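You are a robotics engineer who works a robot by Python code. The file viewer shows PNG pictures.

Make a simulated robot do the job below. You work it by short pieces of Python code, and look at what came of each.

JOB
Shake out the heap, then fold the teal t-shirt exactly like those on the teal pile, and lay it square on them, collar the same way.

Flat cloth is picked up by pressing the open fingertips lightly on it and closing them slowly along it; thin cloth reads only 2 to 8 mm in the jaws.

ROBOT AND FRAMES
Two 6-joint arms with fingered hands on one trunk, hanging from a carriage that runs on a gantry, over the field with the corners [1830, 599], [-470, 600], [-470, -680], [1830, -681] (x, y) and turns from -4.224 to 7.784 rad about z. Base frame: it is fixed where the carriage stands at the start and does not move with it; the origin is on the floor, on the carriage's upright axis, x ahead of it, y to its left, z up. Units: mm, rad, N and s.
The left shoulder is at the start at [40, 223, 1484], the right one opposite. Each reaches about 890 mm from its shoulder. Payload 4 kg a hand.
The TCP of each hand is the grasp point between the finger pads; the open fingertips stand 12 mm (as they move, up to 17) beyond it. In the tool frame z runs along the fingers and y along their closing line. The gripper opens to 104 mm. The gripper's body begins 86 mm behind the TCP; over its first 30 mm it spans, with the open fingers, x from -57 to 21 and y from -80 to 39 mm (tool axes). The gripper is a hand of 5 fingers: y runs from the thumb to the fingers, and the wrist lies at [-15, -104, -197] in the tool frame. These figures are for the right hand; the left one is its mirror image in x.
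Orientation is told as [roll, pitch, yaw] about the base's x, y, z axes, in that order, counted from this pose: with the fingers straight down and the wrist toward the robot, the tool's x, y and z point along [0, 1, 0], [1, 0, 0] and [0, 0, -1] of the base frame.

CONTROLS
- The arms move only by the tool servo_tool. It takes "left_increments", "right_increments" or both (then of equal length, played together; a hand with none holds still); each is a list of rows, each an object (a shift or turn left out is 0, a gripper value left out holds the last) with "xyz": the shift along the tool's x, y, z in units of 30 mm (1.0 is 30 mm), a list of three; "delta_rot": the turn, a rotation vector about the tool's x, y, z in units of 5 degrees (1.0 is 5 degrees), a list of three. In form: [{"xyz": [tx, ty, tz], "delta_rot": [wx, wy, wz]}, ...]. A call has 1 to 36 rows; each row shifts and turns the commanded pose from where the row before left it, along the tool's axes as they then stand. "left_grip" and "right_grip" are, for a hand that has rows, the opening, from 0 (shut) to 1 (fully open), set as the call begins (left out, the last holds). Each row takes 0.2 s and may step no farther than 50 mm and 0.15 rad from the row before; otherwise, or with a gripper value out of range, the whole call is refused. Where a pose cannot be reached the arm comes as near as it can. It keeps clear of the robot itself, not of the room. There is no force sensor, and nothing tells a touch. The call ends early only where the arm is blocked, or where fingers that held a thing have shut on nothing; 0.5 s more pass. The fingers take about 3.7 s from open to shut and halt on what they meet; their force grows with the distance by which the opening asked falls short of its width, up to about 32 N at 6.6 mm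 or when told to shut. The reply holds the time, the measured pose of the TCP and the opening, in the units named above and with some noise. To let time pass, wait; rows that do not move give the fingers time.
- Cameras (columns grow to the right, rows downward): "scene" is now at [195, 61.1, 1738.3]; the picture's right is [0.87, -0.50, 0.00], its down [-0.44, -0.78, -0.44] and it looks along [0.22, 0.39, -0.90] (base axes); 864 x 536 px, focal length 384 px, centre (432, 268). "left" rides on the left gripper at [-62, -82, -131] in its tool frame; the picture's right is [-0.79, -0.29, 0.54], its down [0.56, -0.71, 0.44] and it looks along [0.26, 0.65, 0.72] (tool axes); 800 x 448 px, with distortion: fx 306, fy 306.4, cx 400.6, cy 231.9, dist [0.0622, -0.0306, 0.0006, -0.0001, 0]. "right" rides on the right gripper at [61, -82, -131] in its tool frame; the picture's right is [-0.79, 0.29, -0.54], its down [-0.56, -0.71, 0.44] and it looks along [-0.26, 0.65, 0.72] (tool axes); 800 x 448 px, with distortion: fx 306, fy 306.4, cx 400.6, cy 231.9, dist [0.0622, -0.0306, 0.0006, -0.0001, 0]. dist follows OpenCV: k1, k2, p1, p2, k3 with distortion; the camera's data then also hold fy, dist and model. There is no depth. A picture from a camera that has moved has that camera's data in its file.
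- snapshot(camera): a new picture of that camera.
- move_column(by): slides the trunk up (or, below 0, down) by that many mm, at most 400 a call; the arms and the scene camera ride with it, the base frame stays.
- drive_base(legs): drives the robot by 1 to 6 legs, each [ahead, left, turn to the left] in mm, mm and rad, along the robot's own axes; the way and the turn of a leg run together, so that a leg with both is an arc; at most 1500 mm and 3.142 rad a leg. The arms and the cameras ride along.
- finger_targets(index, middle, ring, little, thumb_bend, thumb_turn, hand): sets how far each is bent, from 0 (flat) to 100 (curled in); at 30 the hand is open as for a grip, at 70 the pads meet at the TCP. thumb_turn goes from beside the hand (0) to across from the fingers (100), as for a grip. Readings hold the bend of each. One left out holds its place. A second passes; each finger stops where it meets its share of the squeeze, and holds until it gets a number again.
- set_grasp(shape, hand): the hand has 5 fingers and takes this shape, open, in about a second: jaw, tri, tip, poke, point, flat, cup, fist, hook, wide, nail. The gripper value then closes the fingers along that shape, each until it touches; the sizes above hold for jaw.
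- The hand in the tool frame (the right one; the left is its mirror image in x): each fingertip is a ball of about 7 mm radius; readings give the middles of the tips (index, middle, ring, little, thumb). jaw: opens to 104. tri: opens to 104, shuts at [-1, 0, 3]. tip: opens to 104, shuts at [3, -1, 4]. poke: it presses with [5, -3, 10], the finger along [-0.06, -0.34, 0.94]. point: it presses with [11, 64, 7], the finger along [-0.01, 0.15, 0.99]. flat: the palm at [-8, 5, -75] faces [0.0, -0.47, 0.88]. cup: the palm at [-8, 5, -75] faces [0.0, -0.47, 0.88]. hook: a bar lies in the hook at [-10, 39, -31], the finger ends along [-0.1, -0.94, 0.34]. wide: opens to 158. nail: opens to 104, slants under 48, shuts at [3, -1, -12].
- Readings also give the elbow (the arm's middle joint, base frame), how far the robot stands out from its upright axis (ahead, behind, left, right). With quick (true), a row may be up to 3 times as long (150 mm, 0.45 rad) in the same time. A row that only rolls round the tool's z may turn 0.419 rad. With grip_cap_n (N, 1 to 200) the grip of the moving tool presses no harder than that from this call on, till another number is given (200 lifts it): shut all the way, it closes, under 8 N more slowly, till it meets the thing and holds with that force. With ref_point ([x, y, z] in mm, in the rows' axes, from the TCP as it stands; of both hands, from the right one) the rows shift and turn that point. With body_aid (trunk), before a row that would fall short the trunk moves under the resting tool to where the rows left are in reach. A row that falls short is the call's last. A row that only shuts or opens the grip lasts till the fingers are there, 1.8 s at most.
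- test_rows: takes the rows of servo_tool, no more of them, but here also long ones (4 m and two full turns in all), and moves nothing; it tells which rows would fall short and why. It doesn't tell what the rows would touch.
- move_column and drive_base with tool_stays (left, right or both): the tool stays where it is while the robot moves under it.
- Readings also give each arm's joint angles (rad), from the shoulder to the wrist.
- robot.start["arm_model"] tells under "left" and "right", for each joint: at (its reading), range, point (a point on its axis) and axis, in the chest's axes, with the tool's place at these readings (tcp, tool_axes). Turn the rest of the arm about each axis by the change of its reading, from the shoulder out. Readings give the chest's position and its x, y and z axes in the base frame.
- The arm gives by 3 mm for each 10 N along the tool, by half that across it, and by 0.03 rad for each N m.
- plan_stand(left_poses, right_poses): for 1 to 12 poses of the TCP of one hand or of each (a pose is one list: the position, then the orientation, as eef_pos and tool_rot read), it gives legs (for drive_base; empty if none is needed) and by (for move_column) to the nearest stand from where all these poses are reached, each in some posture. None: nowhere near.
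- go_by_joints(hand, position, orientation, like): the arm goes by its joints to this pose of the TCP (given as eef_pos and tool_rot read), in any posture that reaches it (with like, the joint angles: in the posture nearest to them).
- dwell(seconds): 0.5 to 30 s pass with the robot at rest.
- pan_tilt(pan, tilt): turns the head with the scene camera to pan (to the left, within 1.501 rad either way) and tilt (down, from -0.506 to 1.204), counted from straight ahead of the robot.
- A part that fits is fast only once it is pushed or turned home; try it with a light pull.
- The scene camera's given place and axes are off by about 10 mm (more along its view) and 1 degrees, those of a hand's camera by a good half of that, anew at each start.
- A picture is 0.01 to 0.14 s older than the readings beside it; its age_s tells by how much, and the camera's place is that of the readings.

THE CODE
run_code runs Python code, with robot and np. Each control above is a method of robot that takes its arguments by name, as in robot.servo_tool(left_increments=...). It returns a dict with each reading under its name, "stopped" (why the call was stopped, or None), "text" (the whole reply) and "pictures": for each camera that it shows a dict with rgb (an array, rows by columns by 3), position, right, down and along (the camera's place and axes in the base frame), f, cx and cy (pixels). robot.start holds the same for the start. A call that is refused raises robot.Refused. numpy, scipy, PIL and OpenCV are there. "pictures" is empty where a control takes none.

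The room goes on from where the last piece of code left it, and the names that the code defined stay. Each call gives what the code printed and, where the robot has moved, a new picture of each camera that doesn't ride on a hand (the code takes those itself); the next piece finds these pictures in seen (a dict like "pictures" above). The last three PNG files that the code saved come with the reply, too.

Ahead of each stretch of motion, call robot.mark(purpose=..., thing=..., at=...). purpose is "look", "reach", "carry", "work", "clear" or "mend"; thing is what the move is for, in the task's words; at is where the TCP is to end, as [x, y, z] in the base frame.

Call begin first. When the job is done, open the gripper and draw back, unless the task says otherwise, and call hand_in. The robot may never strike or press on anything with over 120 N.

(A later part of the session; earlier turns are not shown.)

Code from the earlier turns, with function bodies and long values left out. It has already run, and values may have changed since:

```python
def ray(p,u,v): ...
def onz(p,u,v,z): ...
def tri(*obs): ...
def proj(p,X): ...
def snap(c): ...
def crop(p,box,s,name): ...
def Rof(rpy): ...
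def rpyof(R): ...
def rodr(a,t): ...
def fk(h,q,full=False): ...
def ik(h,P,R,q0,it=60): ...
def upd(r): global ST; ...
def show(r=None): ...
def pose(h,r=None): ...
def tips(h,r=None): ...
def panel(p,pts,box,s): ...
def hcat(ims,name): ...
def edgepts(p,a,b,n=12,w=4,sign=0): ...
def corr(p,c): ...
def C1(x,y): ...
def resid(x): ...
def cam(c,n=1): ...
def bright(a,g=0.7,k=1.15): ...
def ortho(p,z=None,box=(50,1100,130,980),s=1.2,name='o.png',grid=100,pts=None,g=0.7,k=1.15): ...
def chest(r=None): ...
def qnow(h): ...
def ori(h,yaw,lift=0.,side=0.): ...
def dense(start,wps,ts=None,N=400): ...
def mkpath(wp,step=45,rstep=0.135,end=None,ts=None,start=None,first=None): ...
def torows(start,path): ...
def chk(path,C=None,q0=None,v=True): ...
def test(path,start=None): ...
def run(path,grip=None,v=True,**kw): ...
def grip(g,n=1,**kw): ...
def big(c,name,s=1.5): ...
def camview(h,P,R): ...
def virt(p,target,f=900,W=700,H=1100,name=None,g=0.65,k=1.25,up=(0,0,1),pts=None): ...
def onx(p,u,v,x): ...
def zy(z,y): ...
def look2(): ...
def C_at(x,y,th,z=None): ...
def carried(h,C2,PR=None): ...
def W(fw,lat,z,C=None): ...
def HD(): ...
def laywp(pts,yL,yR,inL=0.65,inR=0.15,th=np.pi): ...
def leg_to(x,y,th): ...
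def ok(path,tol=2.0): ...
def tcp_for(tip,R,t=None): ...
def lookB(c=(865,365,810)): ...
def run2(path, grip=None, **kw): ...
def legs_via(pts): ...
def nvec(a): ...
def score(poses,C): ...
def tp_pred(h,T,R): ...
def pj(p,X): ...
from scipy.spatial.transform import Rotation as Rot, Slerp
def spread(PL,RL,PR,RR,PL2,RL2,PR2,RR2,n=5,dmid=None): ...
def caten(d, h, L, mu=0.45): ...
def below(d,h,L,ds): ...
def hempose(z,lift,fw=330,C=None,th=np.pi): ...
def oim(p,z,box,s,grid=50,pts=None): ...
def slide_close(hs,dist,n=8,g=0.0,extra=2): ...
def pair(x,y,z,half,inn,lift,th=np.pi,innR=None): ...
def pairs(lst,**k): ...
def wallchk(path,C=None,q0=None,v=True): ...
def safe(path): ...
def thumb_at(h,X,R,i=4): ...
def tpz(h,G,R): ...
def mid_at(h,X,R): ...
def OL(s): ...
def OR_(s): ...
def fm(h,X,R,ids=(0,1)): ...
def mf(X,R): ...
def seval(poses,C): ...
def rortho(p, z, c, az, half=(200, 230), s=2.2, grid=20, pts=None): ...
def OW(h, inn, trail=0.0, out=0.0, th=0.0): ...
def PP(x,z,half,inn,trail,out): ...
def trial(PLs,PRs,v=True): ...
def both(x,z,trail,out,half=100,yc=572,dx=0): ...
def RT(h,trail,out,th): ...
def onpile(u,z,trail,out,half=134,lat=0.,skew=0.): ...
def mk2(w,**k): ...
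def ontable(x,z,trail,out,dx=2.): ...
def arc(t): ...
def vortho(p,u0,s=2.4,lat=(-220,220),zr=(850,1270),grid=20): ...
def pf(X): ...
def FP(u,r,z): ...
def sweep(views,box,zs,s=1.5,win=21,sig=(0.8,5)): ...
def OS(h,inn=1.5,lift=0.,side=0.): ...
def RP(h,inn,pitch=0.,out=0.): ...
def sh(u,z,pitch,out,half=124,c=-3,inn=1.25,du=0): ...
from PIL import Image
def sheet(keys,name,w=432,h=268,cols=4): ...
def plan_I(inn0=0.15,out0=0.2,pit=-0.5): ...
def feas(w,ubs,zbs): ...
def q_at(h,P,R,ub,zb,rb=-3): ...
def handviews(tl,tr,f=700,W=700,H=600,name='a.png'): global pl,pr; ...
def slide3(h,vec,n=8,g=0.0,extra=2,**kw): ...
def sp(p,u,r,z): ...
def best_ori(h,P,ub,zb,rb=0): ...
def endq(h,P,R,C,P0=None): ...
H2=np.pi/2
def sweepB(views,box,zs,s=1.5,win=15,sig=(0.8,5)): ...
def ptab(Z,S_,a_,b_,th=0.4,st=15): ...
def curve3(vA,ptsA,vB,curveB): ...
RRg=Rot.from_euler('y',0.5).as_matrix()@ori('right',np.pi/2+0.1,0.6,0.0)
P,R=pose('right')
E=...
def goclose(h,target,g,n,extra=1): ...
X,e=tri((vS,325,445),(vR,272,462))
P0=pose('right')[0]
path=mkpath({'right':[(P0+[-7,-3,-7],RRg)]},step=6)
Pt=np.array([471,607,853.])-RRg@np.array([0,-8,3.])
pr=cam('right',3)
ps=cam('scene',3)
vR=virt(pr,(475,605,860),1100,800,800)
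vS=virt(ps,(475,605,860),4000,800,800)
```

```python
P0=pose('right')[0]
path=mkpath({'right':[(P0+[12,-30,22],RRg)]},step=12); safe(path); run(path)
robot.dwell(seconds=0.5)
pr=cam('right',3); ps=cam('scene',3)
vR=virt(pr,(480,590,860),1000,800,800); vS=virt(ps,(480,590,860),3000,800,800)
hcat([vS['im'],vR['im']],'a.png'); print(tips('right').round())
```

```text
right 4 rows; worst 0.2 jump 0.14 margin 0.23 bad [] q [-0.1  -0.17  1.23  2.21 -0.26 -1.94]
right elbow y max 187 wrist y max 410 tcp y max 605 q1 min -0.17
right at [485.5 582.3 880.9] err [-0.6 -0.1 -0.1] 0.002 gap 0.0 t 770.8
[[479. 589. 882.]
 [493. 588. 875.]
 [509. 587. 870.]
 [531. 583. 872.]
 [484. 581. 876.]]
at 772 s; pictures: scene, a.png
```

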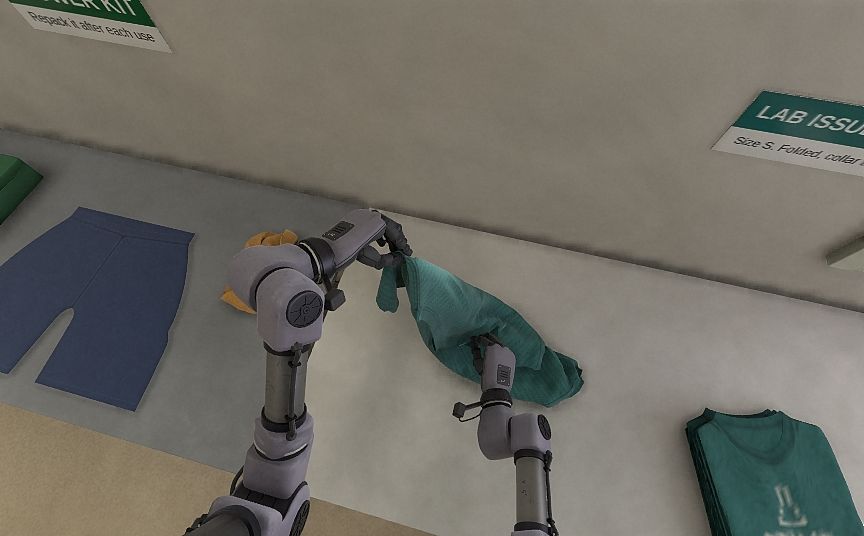

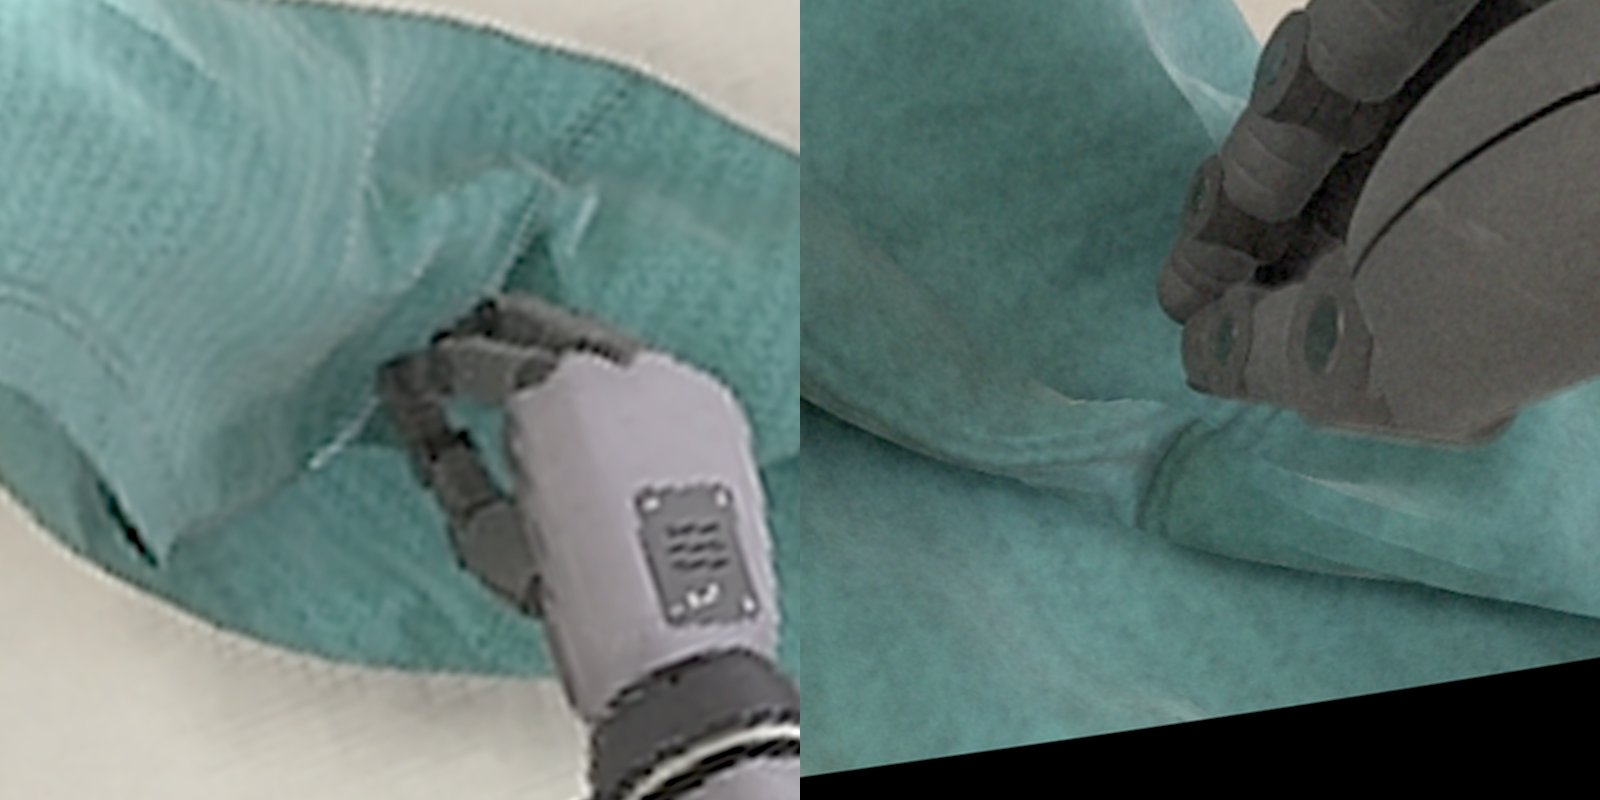

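```python
print(pr['position'])
ptab(*sweepB([ps,pr],(430,560,520,660),np.arange(800,920,1.5),win=17,sig=(1.2,6)),th=0.3)
pl=cam('left',3)
hcat([rortho(pr,850,np.array([490,590]),np.pi/2,half=(80,80),s=5),Image.fromarray(bright(pr['rgb'],0.6,1.3))],'a.png')
X,e=tri((vS,310,468),(vR,272,402)); print(X.round(),e)
```

```text
[472.12  434.475 960.657]
      430  440  450  460  470  480  490  500  510  520  530  540  550
 660  881  882  878  880  908  822  834  893  918  866  808  916  852
 650  905  905  880  880  862  834  876  894  863  864  800  912  868
 640  902  810  880  880  864  918  884  884  864  904  800  912  869
 630  814    .  872  834  868  918  918  866  868  917  822  899  899
 620  812    .  830  870  872  800  905  868  816  816  914  878  884
 610  840  836  830  896  898  840  906  816  838  838  917  818  908
 600  844  836  882  894  896  876  882  821  900  833  832  910  910
 590  904  908  882  908  850  878  821  820    .  834  828  881  840
 580  917  906  908  918  822  824  887  888  863  910  911  850  840
 570  876  910  910  910  827  827    .  888    .  904  814  866  830
 560  876  844  845  908  908  905  906  888  840  904  826  850    .
 550  850  851  850  876  910  910  887  887  816  854  838    .    .
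 540  857  856  874  876    .    .  887  887  827  918    .  856    .
 530  860  906  900  902    .  862  864  866  893  881  878  904    .
[454. 568. 874.] [4.6981401379053, 4.6981401379054235]
at 775 s; pictures: a.png
```

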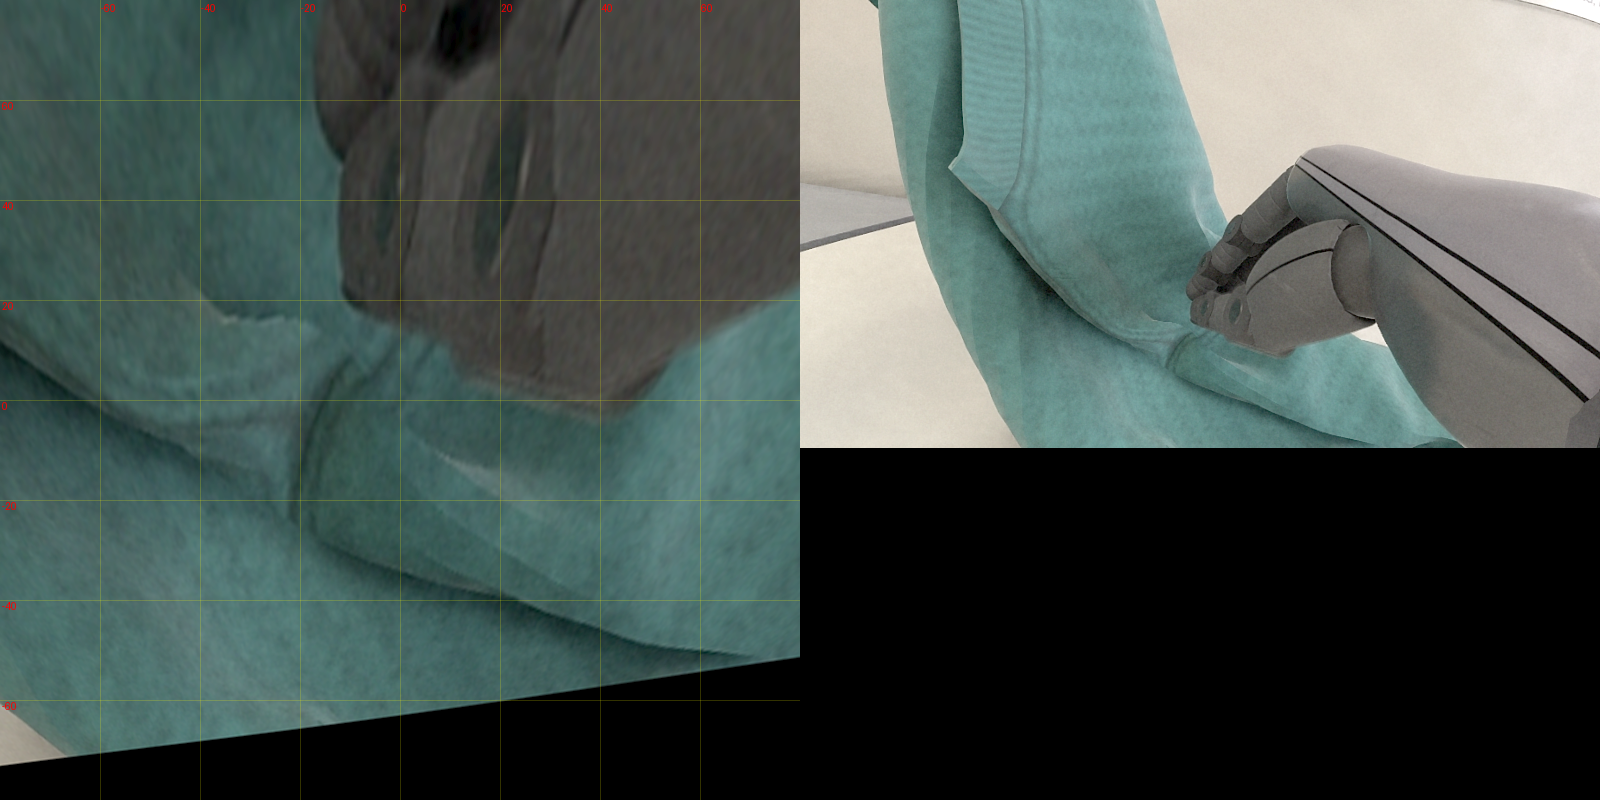

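```python
RRg=Rot.from_euler('y',0.48).as_matrix()@ori('right',np.pi/2+0.3,0.2,0.0)
Pt=np.array([476,559,826.])-RRg@np.array([0,-33,3.])
path=mkpath({'right':[(Pt+[12,-4,38],RRg),(Pt,RRg)]},step=12,end=6); safe(path); run(path,grip={'right':0.5})
pr=cam('right',3); ps=cam('scene',3)
vR=virt(pr,(475,590,840),1000,800,800); vS=virt(ps,(475,590,840),3000,800,800)
hcat([vS['im'],vR['im']],'a.png'); print(tips('right').round())
```

```text
right 8 rows; worst 0.2 jump 0.86 margin 0.14 bad [] q [ 0.09 -0.23  1.1   0.93 -0.47 -0.86]
right elbow y max 202 wrist y max 459 tcp y max 589 q1 min -0.27
right hand would fall short: row 1, 2, 3, 4 (row 1: the arm would meet the robot's body; short by 0.0 mm and 0.087 rad; another posture of the arm reaches the last pose; with body_aid the robot looks for a place from which the rows are in reach)
right fingertips at the last pose, as now bent (base frame): [[465.0, 593.0, 840.0], [478.0, 596.0, 832.0], [494.0, 601.0, 829.0], [516.0, 604.0, 832.0], [473.0, 585.0, 835.0]]
Traceback (most recent call last):
  File "code307", line 3, in <module>
    path=mkpath({'right':[(Pt+[12,-4,38],RRg),(Pt,RRg)]},step=12,end=6); safe(path); run(path,grip={'right':0.5})
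                                                                         ~~~~^^^^^^
  File "code141", line 10, in safe
    chk(path); w,o=wallchk(path); ok(path)
                                  ~~^^^^^^
  File "code70", line 5, in ok
    if 'every row is in reach' not in r['text']: print(r['text'][:500]);raise RuntimeError('not in reach')
                                                                        ^^^^^^^^^^^^^^^^^^^^^^^^^^^^^^^^^^
RuntimeError: not in reach
at 777 s; pictures: scene
```

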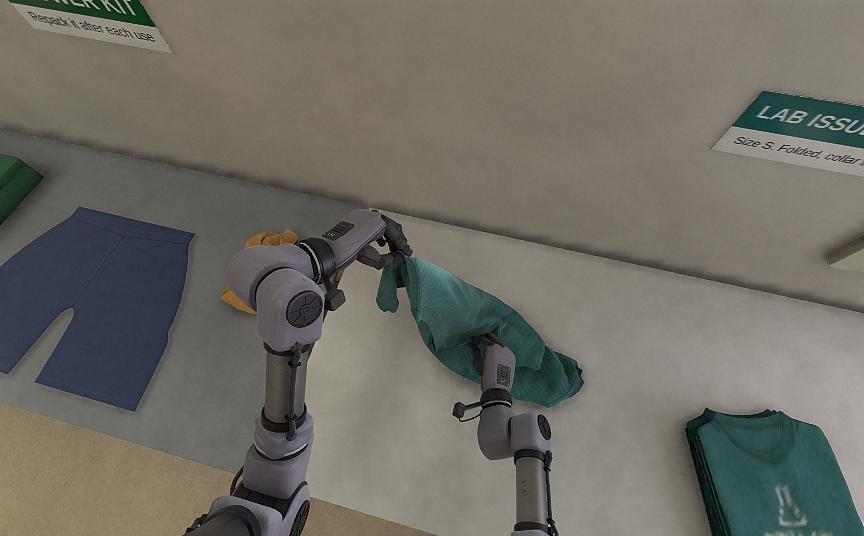

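```python
for yw_,lf_,ln_ in [(0.5,0.2,0.5),(0.6,0.1,0.5),(0.45,0.25,0.6),(0.7,0.15,0.4)]:
    R=Rot.from_euler('y',ln_).as_matrix()@ori('right',np.pi/2+yw_,lf_,0.0)
    Pt=np.array([490,559,824.])-R@np.array([0,-33,3.])
    path=mkpath({'right':[(Pt+[18,-4,45],R),(Pt,R)]},step=10,end=6,rstep=0.06); print(yw_,lf_,ln_); chk(path); wallchk(path)
    print((Pt+np.array([[8,33,4],[-10,33,4],[-28,33,0],[-50,32,-14]])@R.T).round().tolist())
    try: ok(path); print('OK')
    except Exception as e: pass
```

```text
0.5 0.2 0.5
right 15 rows; worst 0.1 jump 0.42 margin 0.2 bad [] q [ 0.14 -0.13  1.02  1.26 -0.63 -1.2 ]
right elbow y max 221 wrist y max 470 tcp y max 587 q1 min -0.2
[[462.0, 612.0, 853.0], [476.0, 621.0, 845.0], [492.0, 629.0, 841.0], [517.0, 636.0, 843.0]]
right hand would fall short: row 3, 4, 5, 6, 7, 8, 9 (row 3: the arm would meet the robot's body; short by 2.0 mm and 0.052 rad; another posture of the arm reaches the last pose; with body_aid the robot looks for a place from which the rows are in reach)
right fingertips at the last pose, as now bent (base frame): [[473.0, 589.0, 841.0], [486.0, 595.0, 833.0], [500.0, 603.0, 830.0], [521.0, 610.0, 834.0], [483.0, 583.0, 836.0]]
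0.6 0.1 0.5
right 17 rows; worst 0.1 jump 0.41 margin 0.19 bad [] q [ 0.2  -0.13  0.98  1.14 -0.73 -1.17]
right elbow y max 240 wrist y max 492 tcp y max 586 q1 min -0.21
[[454.0, 609.0, 850.0], [467.0, 619.0, 843.0], [482.0, 629.0, 839.0], [506.0, 639.0, 842.0]]
right hand would fall short: row 2, 3, 4, 5, 6, 7, 8, 9, 10, 11, 12 (row 2: the arm would meet the robot's body; short by 2.0 mm and 0.052 rad; another posture of the arm reaches the last pose; with body_aid the robot looks for a place from which the rows are in reach)
right fingertips at the last pose, as now bent (base frame): [[469.0, 587.0, 839.0], [481.0, 594.0, 832.0], [494.0, 604.0, 830.0], [514.0, 614.0, 834.0], [479.0, 582.0, 834.0]]
0.45 0.25 0.6
right 14 rows; worst 0.2 jump 0.38 margin 0.22 bad [] q [ 0.16 -0.08  0.93  1.57 -0.64 -1.36]
right elbow y max 228 wrist y max 459 tcp y max 587 q1 min -0.18
[[470.0, 613.0, 857.0], [483.0, 621.0, 847.0], [499.0, 628.0, 841.0], [524.0, 634.0, 840.0]]
OK
0.7 0.15 0.4
right 19 rows; worst 0.2 jump 0.36 margin 0.19 bad [] q [ 0.19 -0.15  1.01  1.09 -0.75 -1.26]
right elbow y max 236 wrist y max 492 tcp y max 584 q1 min -0.21
[[449.0, 604.0, 851.0], [462.0, 615.0, 846.0], [476.0, 627.0, 844.0], [499.0, 638.0, 849.0]]
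right hand would fall short: row 3, 4, 5, 6, 7, 8, 9, 10, 11, 12, 13 (row 3: the arm would meet the robot's body; short by 1.0 mm and 0.052 rad; another posture of the arm reaches the last pose; with body_aid the robot looks for a place from which the rows are in reach)
right fingertips at the last pose, as now bent (base frame): [[465.0, 584.0, 839.0], [478.0, 592.0, 834.0], [490.0, 603.0, 833.0], [509.0, 614.0, 840.0], [477.0, 580.0, 835.0]]
at 779 s; pictures: scene
```

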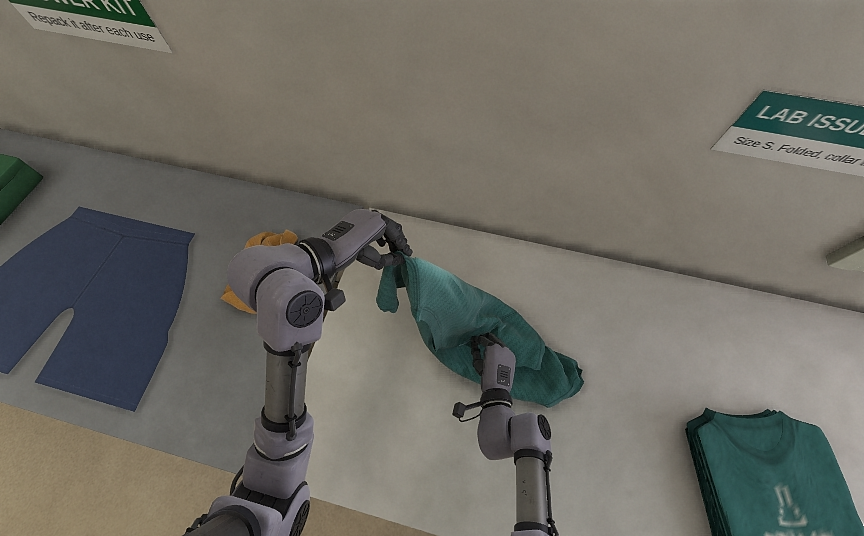

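```python
RRg=Rot.from_euler('y',0.58).as_matrix()@ori('right',np.pi/2+0.5,0.08,0.0)
Pt=np.array([490,557,823.])-RRg@np.array([0,-33,3.])
path=mkpath({'right':[(Pt+[32,-8,45],RRg),(Pt,RRg)]},step=14,end=6,rstep=0.09); safe(path); run(path,grip={'right':0.5})
pr=cam('right',3); ps=cam('scene',3)
vR=virt(pr,(480,590,835),1000,800,800); vS=virt(ps,(480,590,840),3000,800,800)
hcat([vS['im'],vR['im']],'a.png'); print(tips('right').round())
```

```text
right 12 rows; worst 0.1 jump 0.59 margin 0.21 bad [] q [ 0.2  -0.12  0.95  1.19 -0.7  -1.1 ]
right elbow y max 241 wrist y max 488 tcp y max 586 q1 min -0.2
right at [480.2 586.2 836.7] err [0.2 0.5 0.4] 0.002 gap 51.8 t 784.5
[[460. 611. 849.]
 [473. 620. 839.]
 [489. 629. 833.]
 [512. 639. 833.]
 [490. 557. 823.]]
at 785 s; pictures: scene, a.png
```

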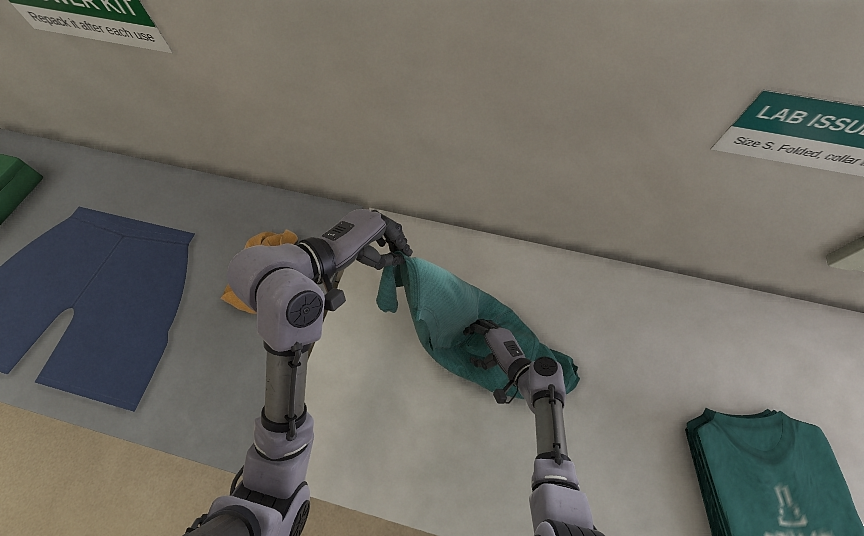

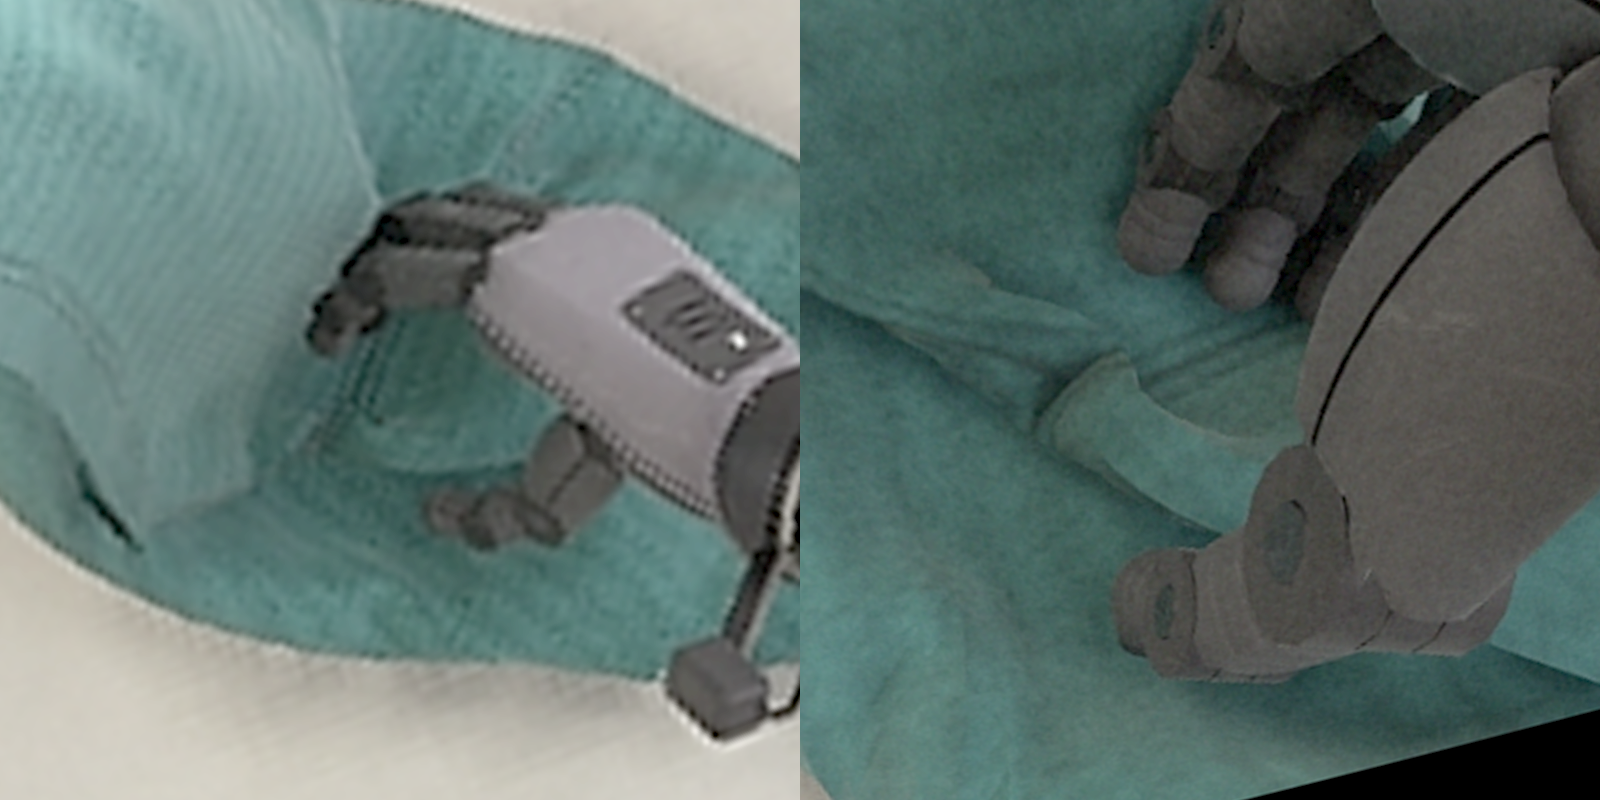

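```python
P,R=pose('right')
for a,b in [((305,448),(245,435)),((355,408),(320,355)),((450,470),(400,522))]:
    X,e=tri((vS,*a),(vR,*b)); print(X.round(),np.round(e,1),(R.T@(X-P)).round())
Pt=np.array([484,570,820.])-RRg@np.array([0,-8,3.])
goclose('right',Pt,0.0,8,extra=3)
pr=cam('right',3); v1=virt(pr,(480,575,830),1000,800,800); print(tips('right').round())
P0=pose('right')[0]
path=mkpath({'right':[(P0+[5,-5,25],RRg),(P0+[40,-25,75],RRg)]},step=16,first=8); safe(path); run(path)
robot.dwell(seconds=0.5)
pr=cam('right',3); ps=cam('scene',3)
hcat([v1['im'],virt(pr,pose('right')[0]+[0,0,-20],700,800,800)['im']],'a.png')
```

```text
[448. 585. 817.] [0.9 0.9] [14.  4. 34.]
[465. 589. 840.] [0.1 0.1] [12.  9.  6.]
[493. 566. 835.] [0.7 0.7] [ -0. -23.  -7.]
right gap 0.0 [ 308.4 -631.   828.2] [70.0, 70.0, 71.0, 70.0, 70.0, 100.0] 790.0 None
[[474. 581. 829.]
 [486. 590. 822.]
 [501. 595. 816.]
 [519. 609. 820.]
 [485. 575. 822.]]
right 7 rows; worst 0.0 jump 0.1 margin 0.27 bad [] q [-0.03 -0.09  1.47  0.98 -0.87 -0.77]
right elbow y max 231 wrist y max 481 tcp y max 579 q1 min -0.13
right at [522.8 552.  899.3] err [ 0.4 -3.6 -3.9] 0.013 gap 0.0 t 792.5
at 794 s; pictures: scene, a.png
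```

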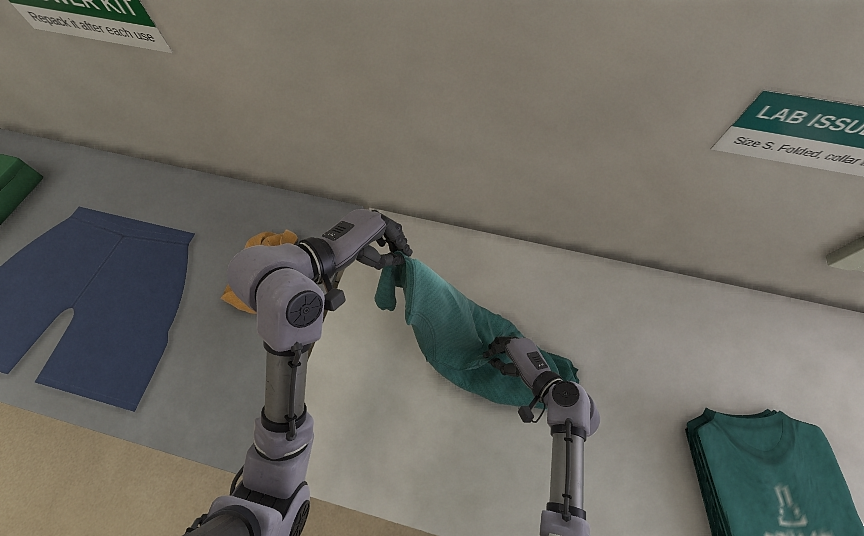

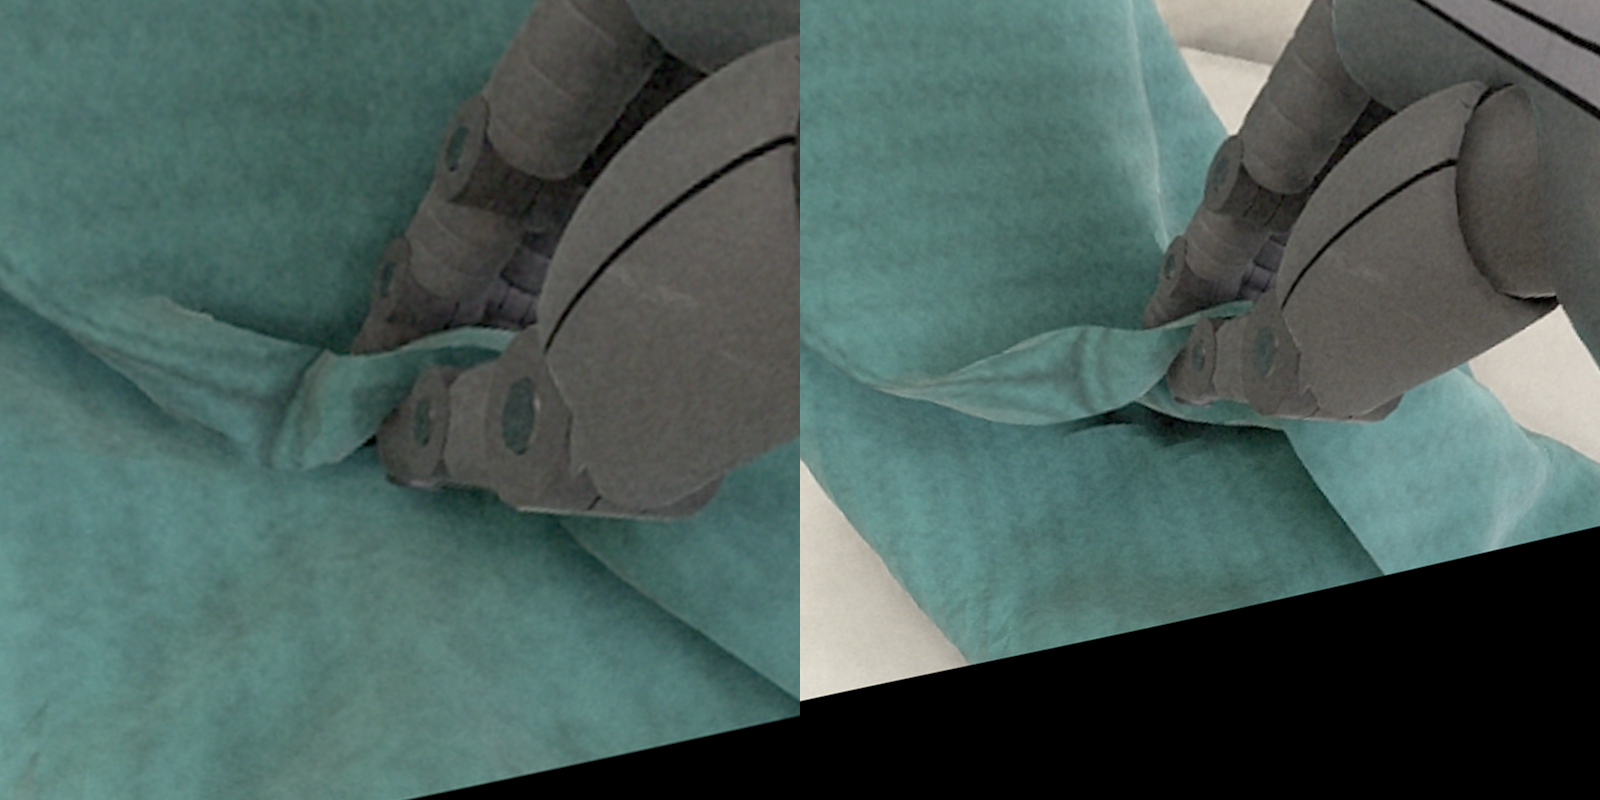

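```python
path=mkpath({'right':[((600,565,1020),OW('right',0.5,0.1,0.6,H2)),((690,590,1180),OW('right',0.5,0.2,0.8,H2))],'left':[((305,595,1200),OW('left',0.35,0.3,0.65,H2)),((290,590,1185),OW('left',0.5,0.2,0.8,H2))]},step=30,first=14,end=14); safe(path); run(path)
robot.dwell(seconds=0.5)
pr=cam('right',3); ps=cam('scene',3); pl=cam('left',2)
virt(ps,(490,590,1050),900,1000,800,'a.png')
hcat([Image.fromarray(bright(pl['rgb'],0.7,1.15)),Image.fromarray(bright(pr['rgb'],0.7,1.15))],'b.png')
```

```text
right 12 rows; worst 0.0 jump 0.11 margin 0.33 bad [] q [-0.02  0.68  2.01  1.61 -0.84 -0.29]
left 12 rows; worst 0.0 jump 0.08 margin 0.23 bad [] q [ 0.01  0.49  2.08  1.39 -0.95 -0.19]
right elbow y max 170 wrist y max 489 tcp y max 590 q1 min -0.07
left elbow y max 196 wrist y max 489 tcp y max 600 q1 min 0.04
right at [ 690.4  590.1 1180.2] err [0.4 0.1 0.2] 0.005 gap 0.0 t 796.8
left at [ 289.5  589.8 1185.3] err [-0.5 -0.2  0.3] 0.001 gap 0.0 t 796.8
at 798 s; pictures: scene, a.png, b.png
```

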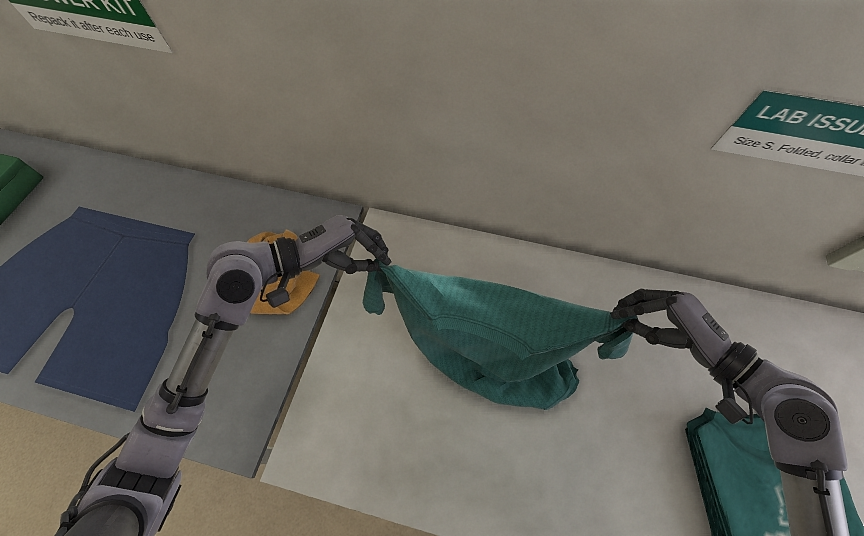

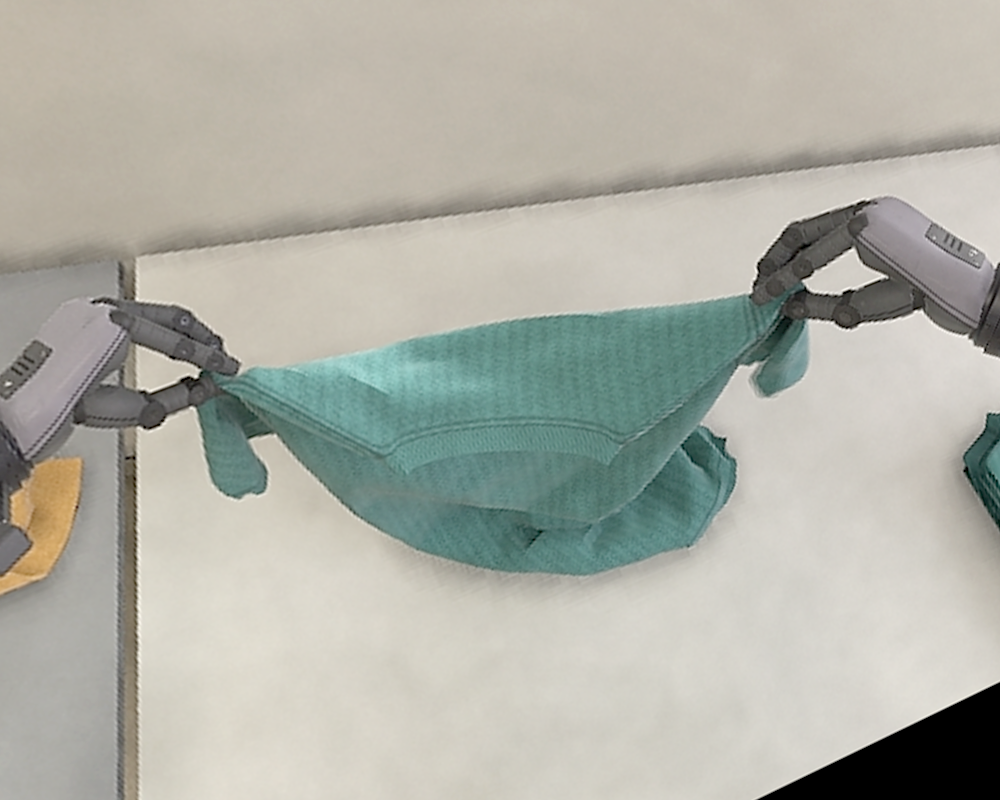

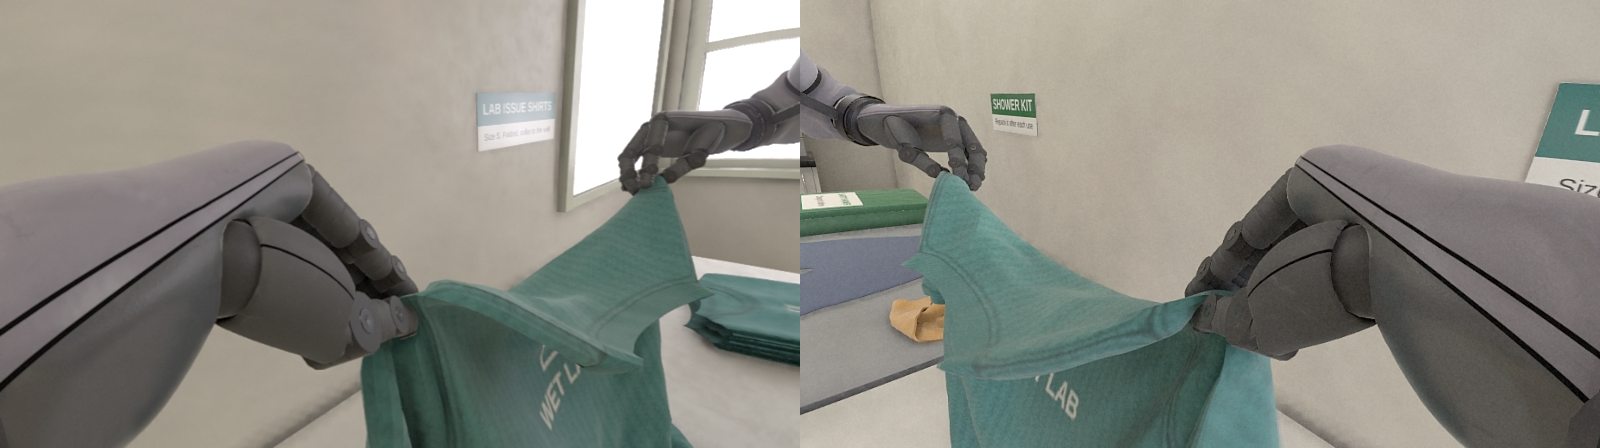

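```python
def rel(th,bx,by,ah,r_,z): return np.array([bx+ah*np.cos(th)+r_*np.sin(th),by+ah*np.sin(th)-r_*np.cos(th),z])
TH=np.pi; CY=520
for inn,pit,o in [(0.5,0.2,0.8),(0.5,0.3,0.4),(0.4,0.5,0.3),(0.3,0.3,0.2),(0.3,0.7,0.2),(0.2,0.1,0.3)]:
    out=[]
    for ah,z,zb in [(520,1470,1625),(640,1440,1625),(440,1200,1625),(440,1065,1490),(320,830,1490)]:
        m,ey,wy,qs=seval({'right':[(rel(TH,810,CY,ah,210,z),OW('right',inn,pit,o,TH))]},C_at(810,CY,TH,zb)); out.append((round(m,2),round(ey),round(wy)))
    print(inn,pit,o,out)
```

```text
0.5 0.2 0.8 [(0.17, 970, 914), (0.38, 874, 913), (0.31, 923, 916), (0.31, 923, 916), (0.2, 861, 919)]
0.5 0.3 0.4 [(0.09, 899, 865), (0.29, 825, 865), (0.18, 864, 867), (0.18, 864, 867), (0.23, 838, 865)]
0.4 0.5 0.3 [(0.04, 851, 841), (0.27, 798, 840), (0.16, 825, 842), (0.16, 825, 842), (0.17, 835, 839)]
0.3 0.3 0.2 [(0.07, 770, 813), (0.16, 757, 813), (0.14, 767, 814), (0.14, 767, 814), (0.1, 777, 813)]
0.3 0.7 0.2 [(0.01, 774, 813), (0.17, 760, 813), (0.13, 781, 813), (0.13, 781, 813), (0.23, 828, 814)]
0.2 0.1 0.3 [(0.01, 788, 822), (0.15, 764, 820), (0.16, 781, 823), (0.16, 781, 823), (0.19, 774, 823)]
at 798 s; pictures: none, as the robot has not moved
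```

```python
robot.mark(purpose='mend',thing='teal t-shirt, lift and spread',at=[257.,700.,1475.])
r=upd(robot.move_column(by=134)); print(r.get('stopped'),chest()[0])
def both(ah,z,half,inn,pit,o,c=0,C=None):
    cp=chest()[0] if C is None else C[0]; th=HD() if C is None else C[1]
    return (rel(th,cp[0],cp[1],ah,c-half,z),OW('left',inn,pit,o,th)),(rel(th,cp[0],cp[1],ah,c+half,z),OW('right',inn,pit,o,th))
path=mk2([both(600,1480,210,0.3,0.3,0.2)],step=28,first=14,end=14); safe(path); run(path)
r=upd(robot.pan_tilt(pan=0,tilt=1.0))
ps=cam('scene',3); Image.fromarray(bright(ps['rgb'],0.7,1.15)).resize((1512,938),Image.LANCZOS).save('a.png')
def simlegs(legs,pts):
    X,Y=chest()[0][:2];H=HD();cp,cR=chest(); L=[cR.T@(p-cp) for p in pts]; out=[]
    for a,l,t in legs:
        for k in range(50):
            hm=H+t/100; X+=(a*np.cos(hm)-l*np.sin(hm))/50; Y+=(a*np.sin(hm)+l*np.cos(hm))/50; H+=t/50
            Rz=Rot.from_euler('z',H).as_matrix(); out.append([np.array([X,Y,cp[2]])+Rz@q for q in L])
    out=np.array(out); return out.min(0).round(),out.max(0).round(),(round(X),round(Y),round(H,3))
def armpts(h):
    cp,cR=chest(); P,RR_,pts,axs=fk(h,qnow(h),True); return [cp+cR@pts[2],cp+cR@pts[4],pose(h)[0]]
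lg=legs_via([(720,130,2.25),(790,555,np.pi)]); print(lg); print(simlegs(lg,armpts('left')+armpts('right')))
```

```text
None [ 469.1  102.4 1623.8]
left 9 rows; worst 0.0 jump 0.13 margin 0.28 bad [] q [ 0.66  0.05  2.04  0.39 -1.72 -0.04]
right 9 rows; worst 0.1 jump 0.17 margin 0.29 bad [] q [ 0.66  0.05  2.04  0.39 -1.72 -0.04]
left elbow y max 376 wrist y max 556 tcp y max 702 q1 min 0.05
right elbow y max 377 wrist y max 558 tcp y max 703 q1 min 0.05
left at [ 257.2  701.6 1480.9] err [ 0.  -0.1  0.9] 0.01 gap 0.0 t 803.1
right at [ 676.4  703.  1480.7] err [-0.8 -0.1  0.7] 0.004 gap 0.0 t 803.1
[[-59.065431150209285, -250.41284089107916, 0.6760036841277026], [124.16319768840528, -427.6714930150137, 0.8915926535897931]]
(array([[ 228.,  192., 1371.],
       [ 165.,  259., 1629.],
       [ 171.,  345., 1481.],
       [ 516.,  379., 1370.],
       [ 336.,  560., 1628.],
       [ 190.,  705., 1480.]]), array([[ 515.,  372., 1371.],
       [ 336.,  551., 1629.],
       [ 254.,  697., 1481.],
       [ 735.,  794., 1370.],
       [ 759.,  848., 1628.],
       [ 673.,  784., 1480.]]), (790, 555, 3.142))
at 805 s; pictures: scene, a.png
```

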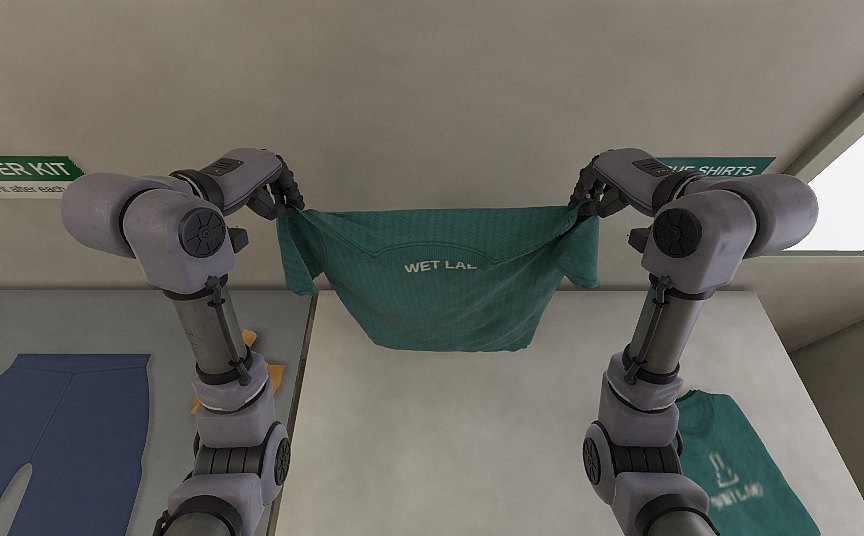

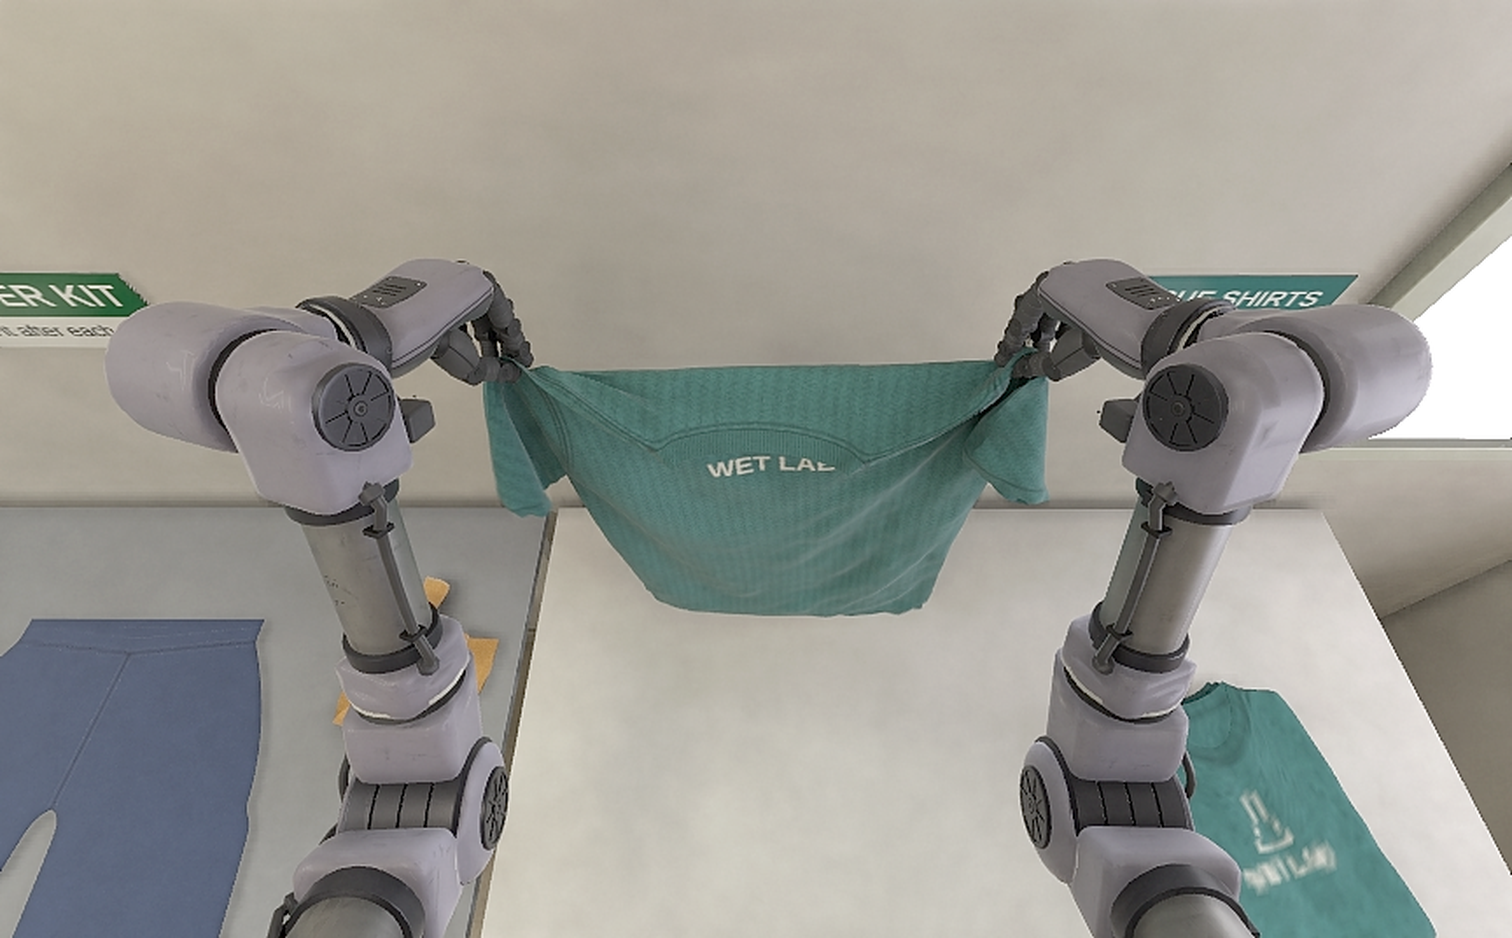

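```python
lg=legs_via([(720,130,2.25),(770,525,np.pi)]); print(lg); print(simlegs(lg,armpts('left')+armpts('right')))
assert all(abs(l[2])<1 for l in lg)
robot.mark(purpose='carry',thing='teal t-shirt, lay face down on the table',at=[170.,315.,1480.])
r=upd(robot.drive_base(legs=lg)); print(r.get('stopped'),chest()[0],HD(),pose('left')[0],pose('right')[0])
robot.dwell(seconds=1.0)
ps=cam('scene',3); Image.fromarray(bright(ps['rgb'],0.7,1.15)).resize((1512,938),Image.LANCZOS).save('a.png')
```

```text
[[-59.065431150209285, -250.41284089107916, 0.6760036841277026], [129.4465196558229, -390.769748822219, 0.8915926535897931]]
(array([[ 228.,  192., 1371.],
       [ 165.,  231., 1629.],
       [ 158.,  315., 1481.],
       [ 496.,  379., 1370.],
       [ 316.,  560., 1628.],
       [ 170.,  705., 1480.]]), array([[ 495.,  372., 1371.],
       [ 316.,  551., 1629.],
       [ 254.,  697., 1481.],
       [ 735.,  764., 1370.],
       [ 759.,  818., 1628.],
       [ 673.,  769., 1480.]]), (770, 525, 3.142))
None [ 762.1  521.1 1623.8] 3.1574929036570687 [ 165.8  302.1 1480.4] [ 159.3  720.8 1480.7]
at 811 s; pictures: scene, a.png
```

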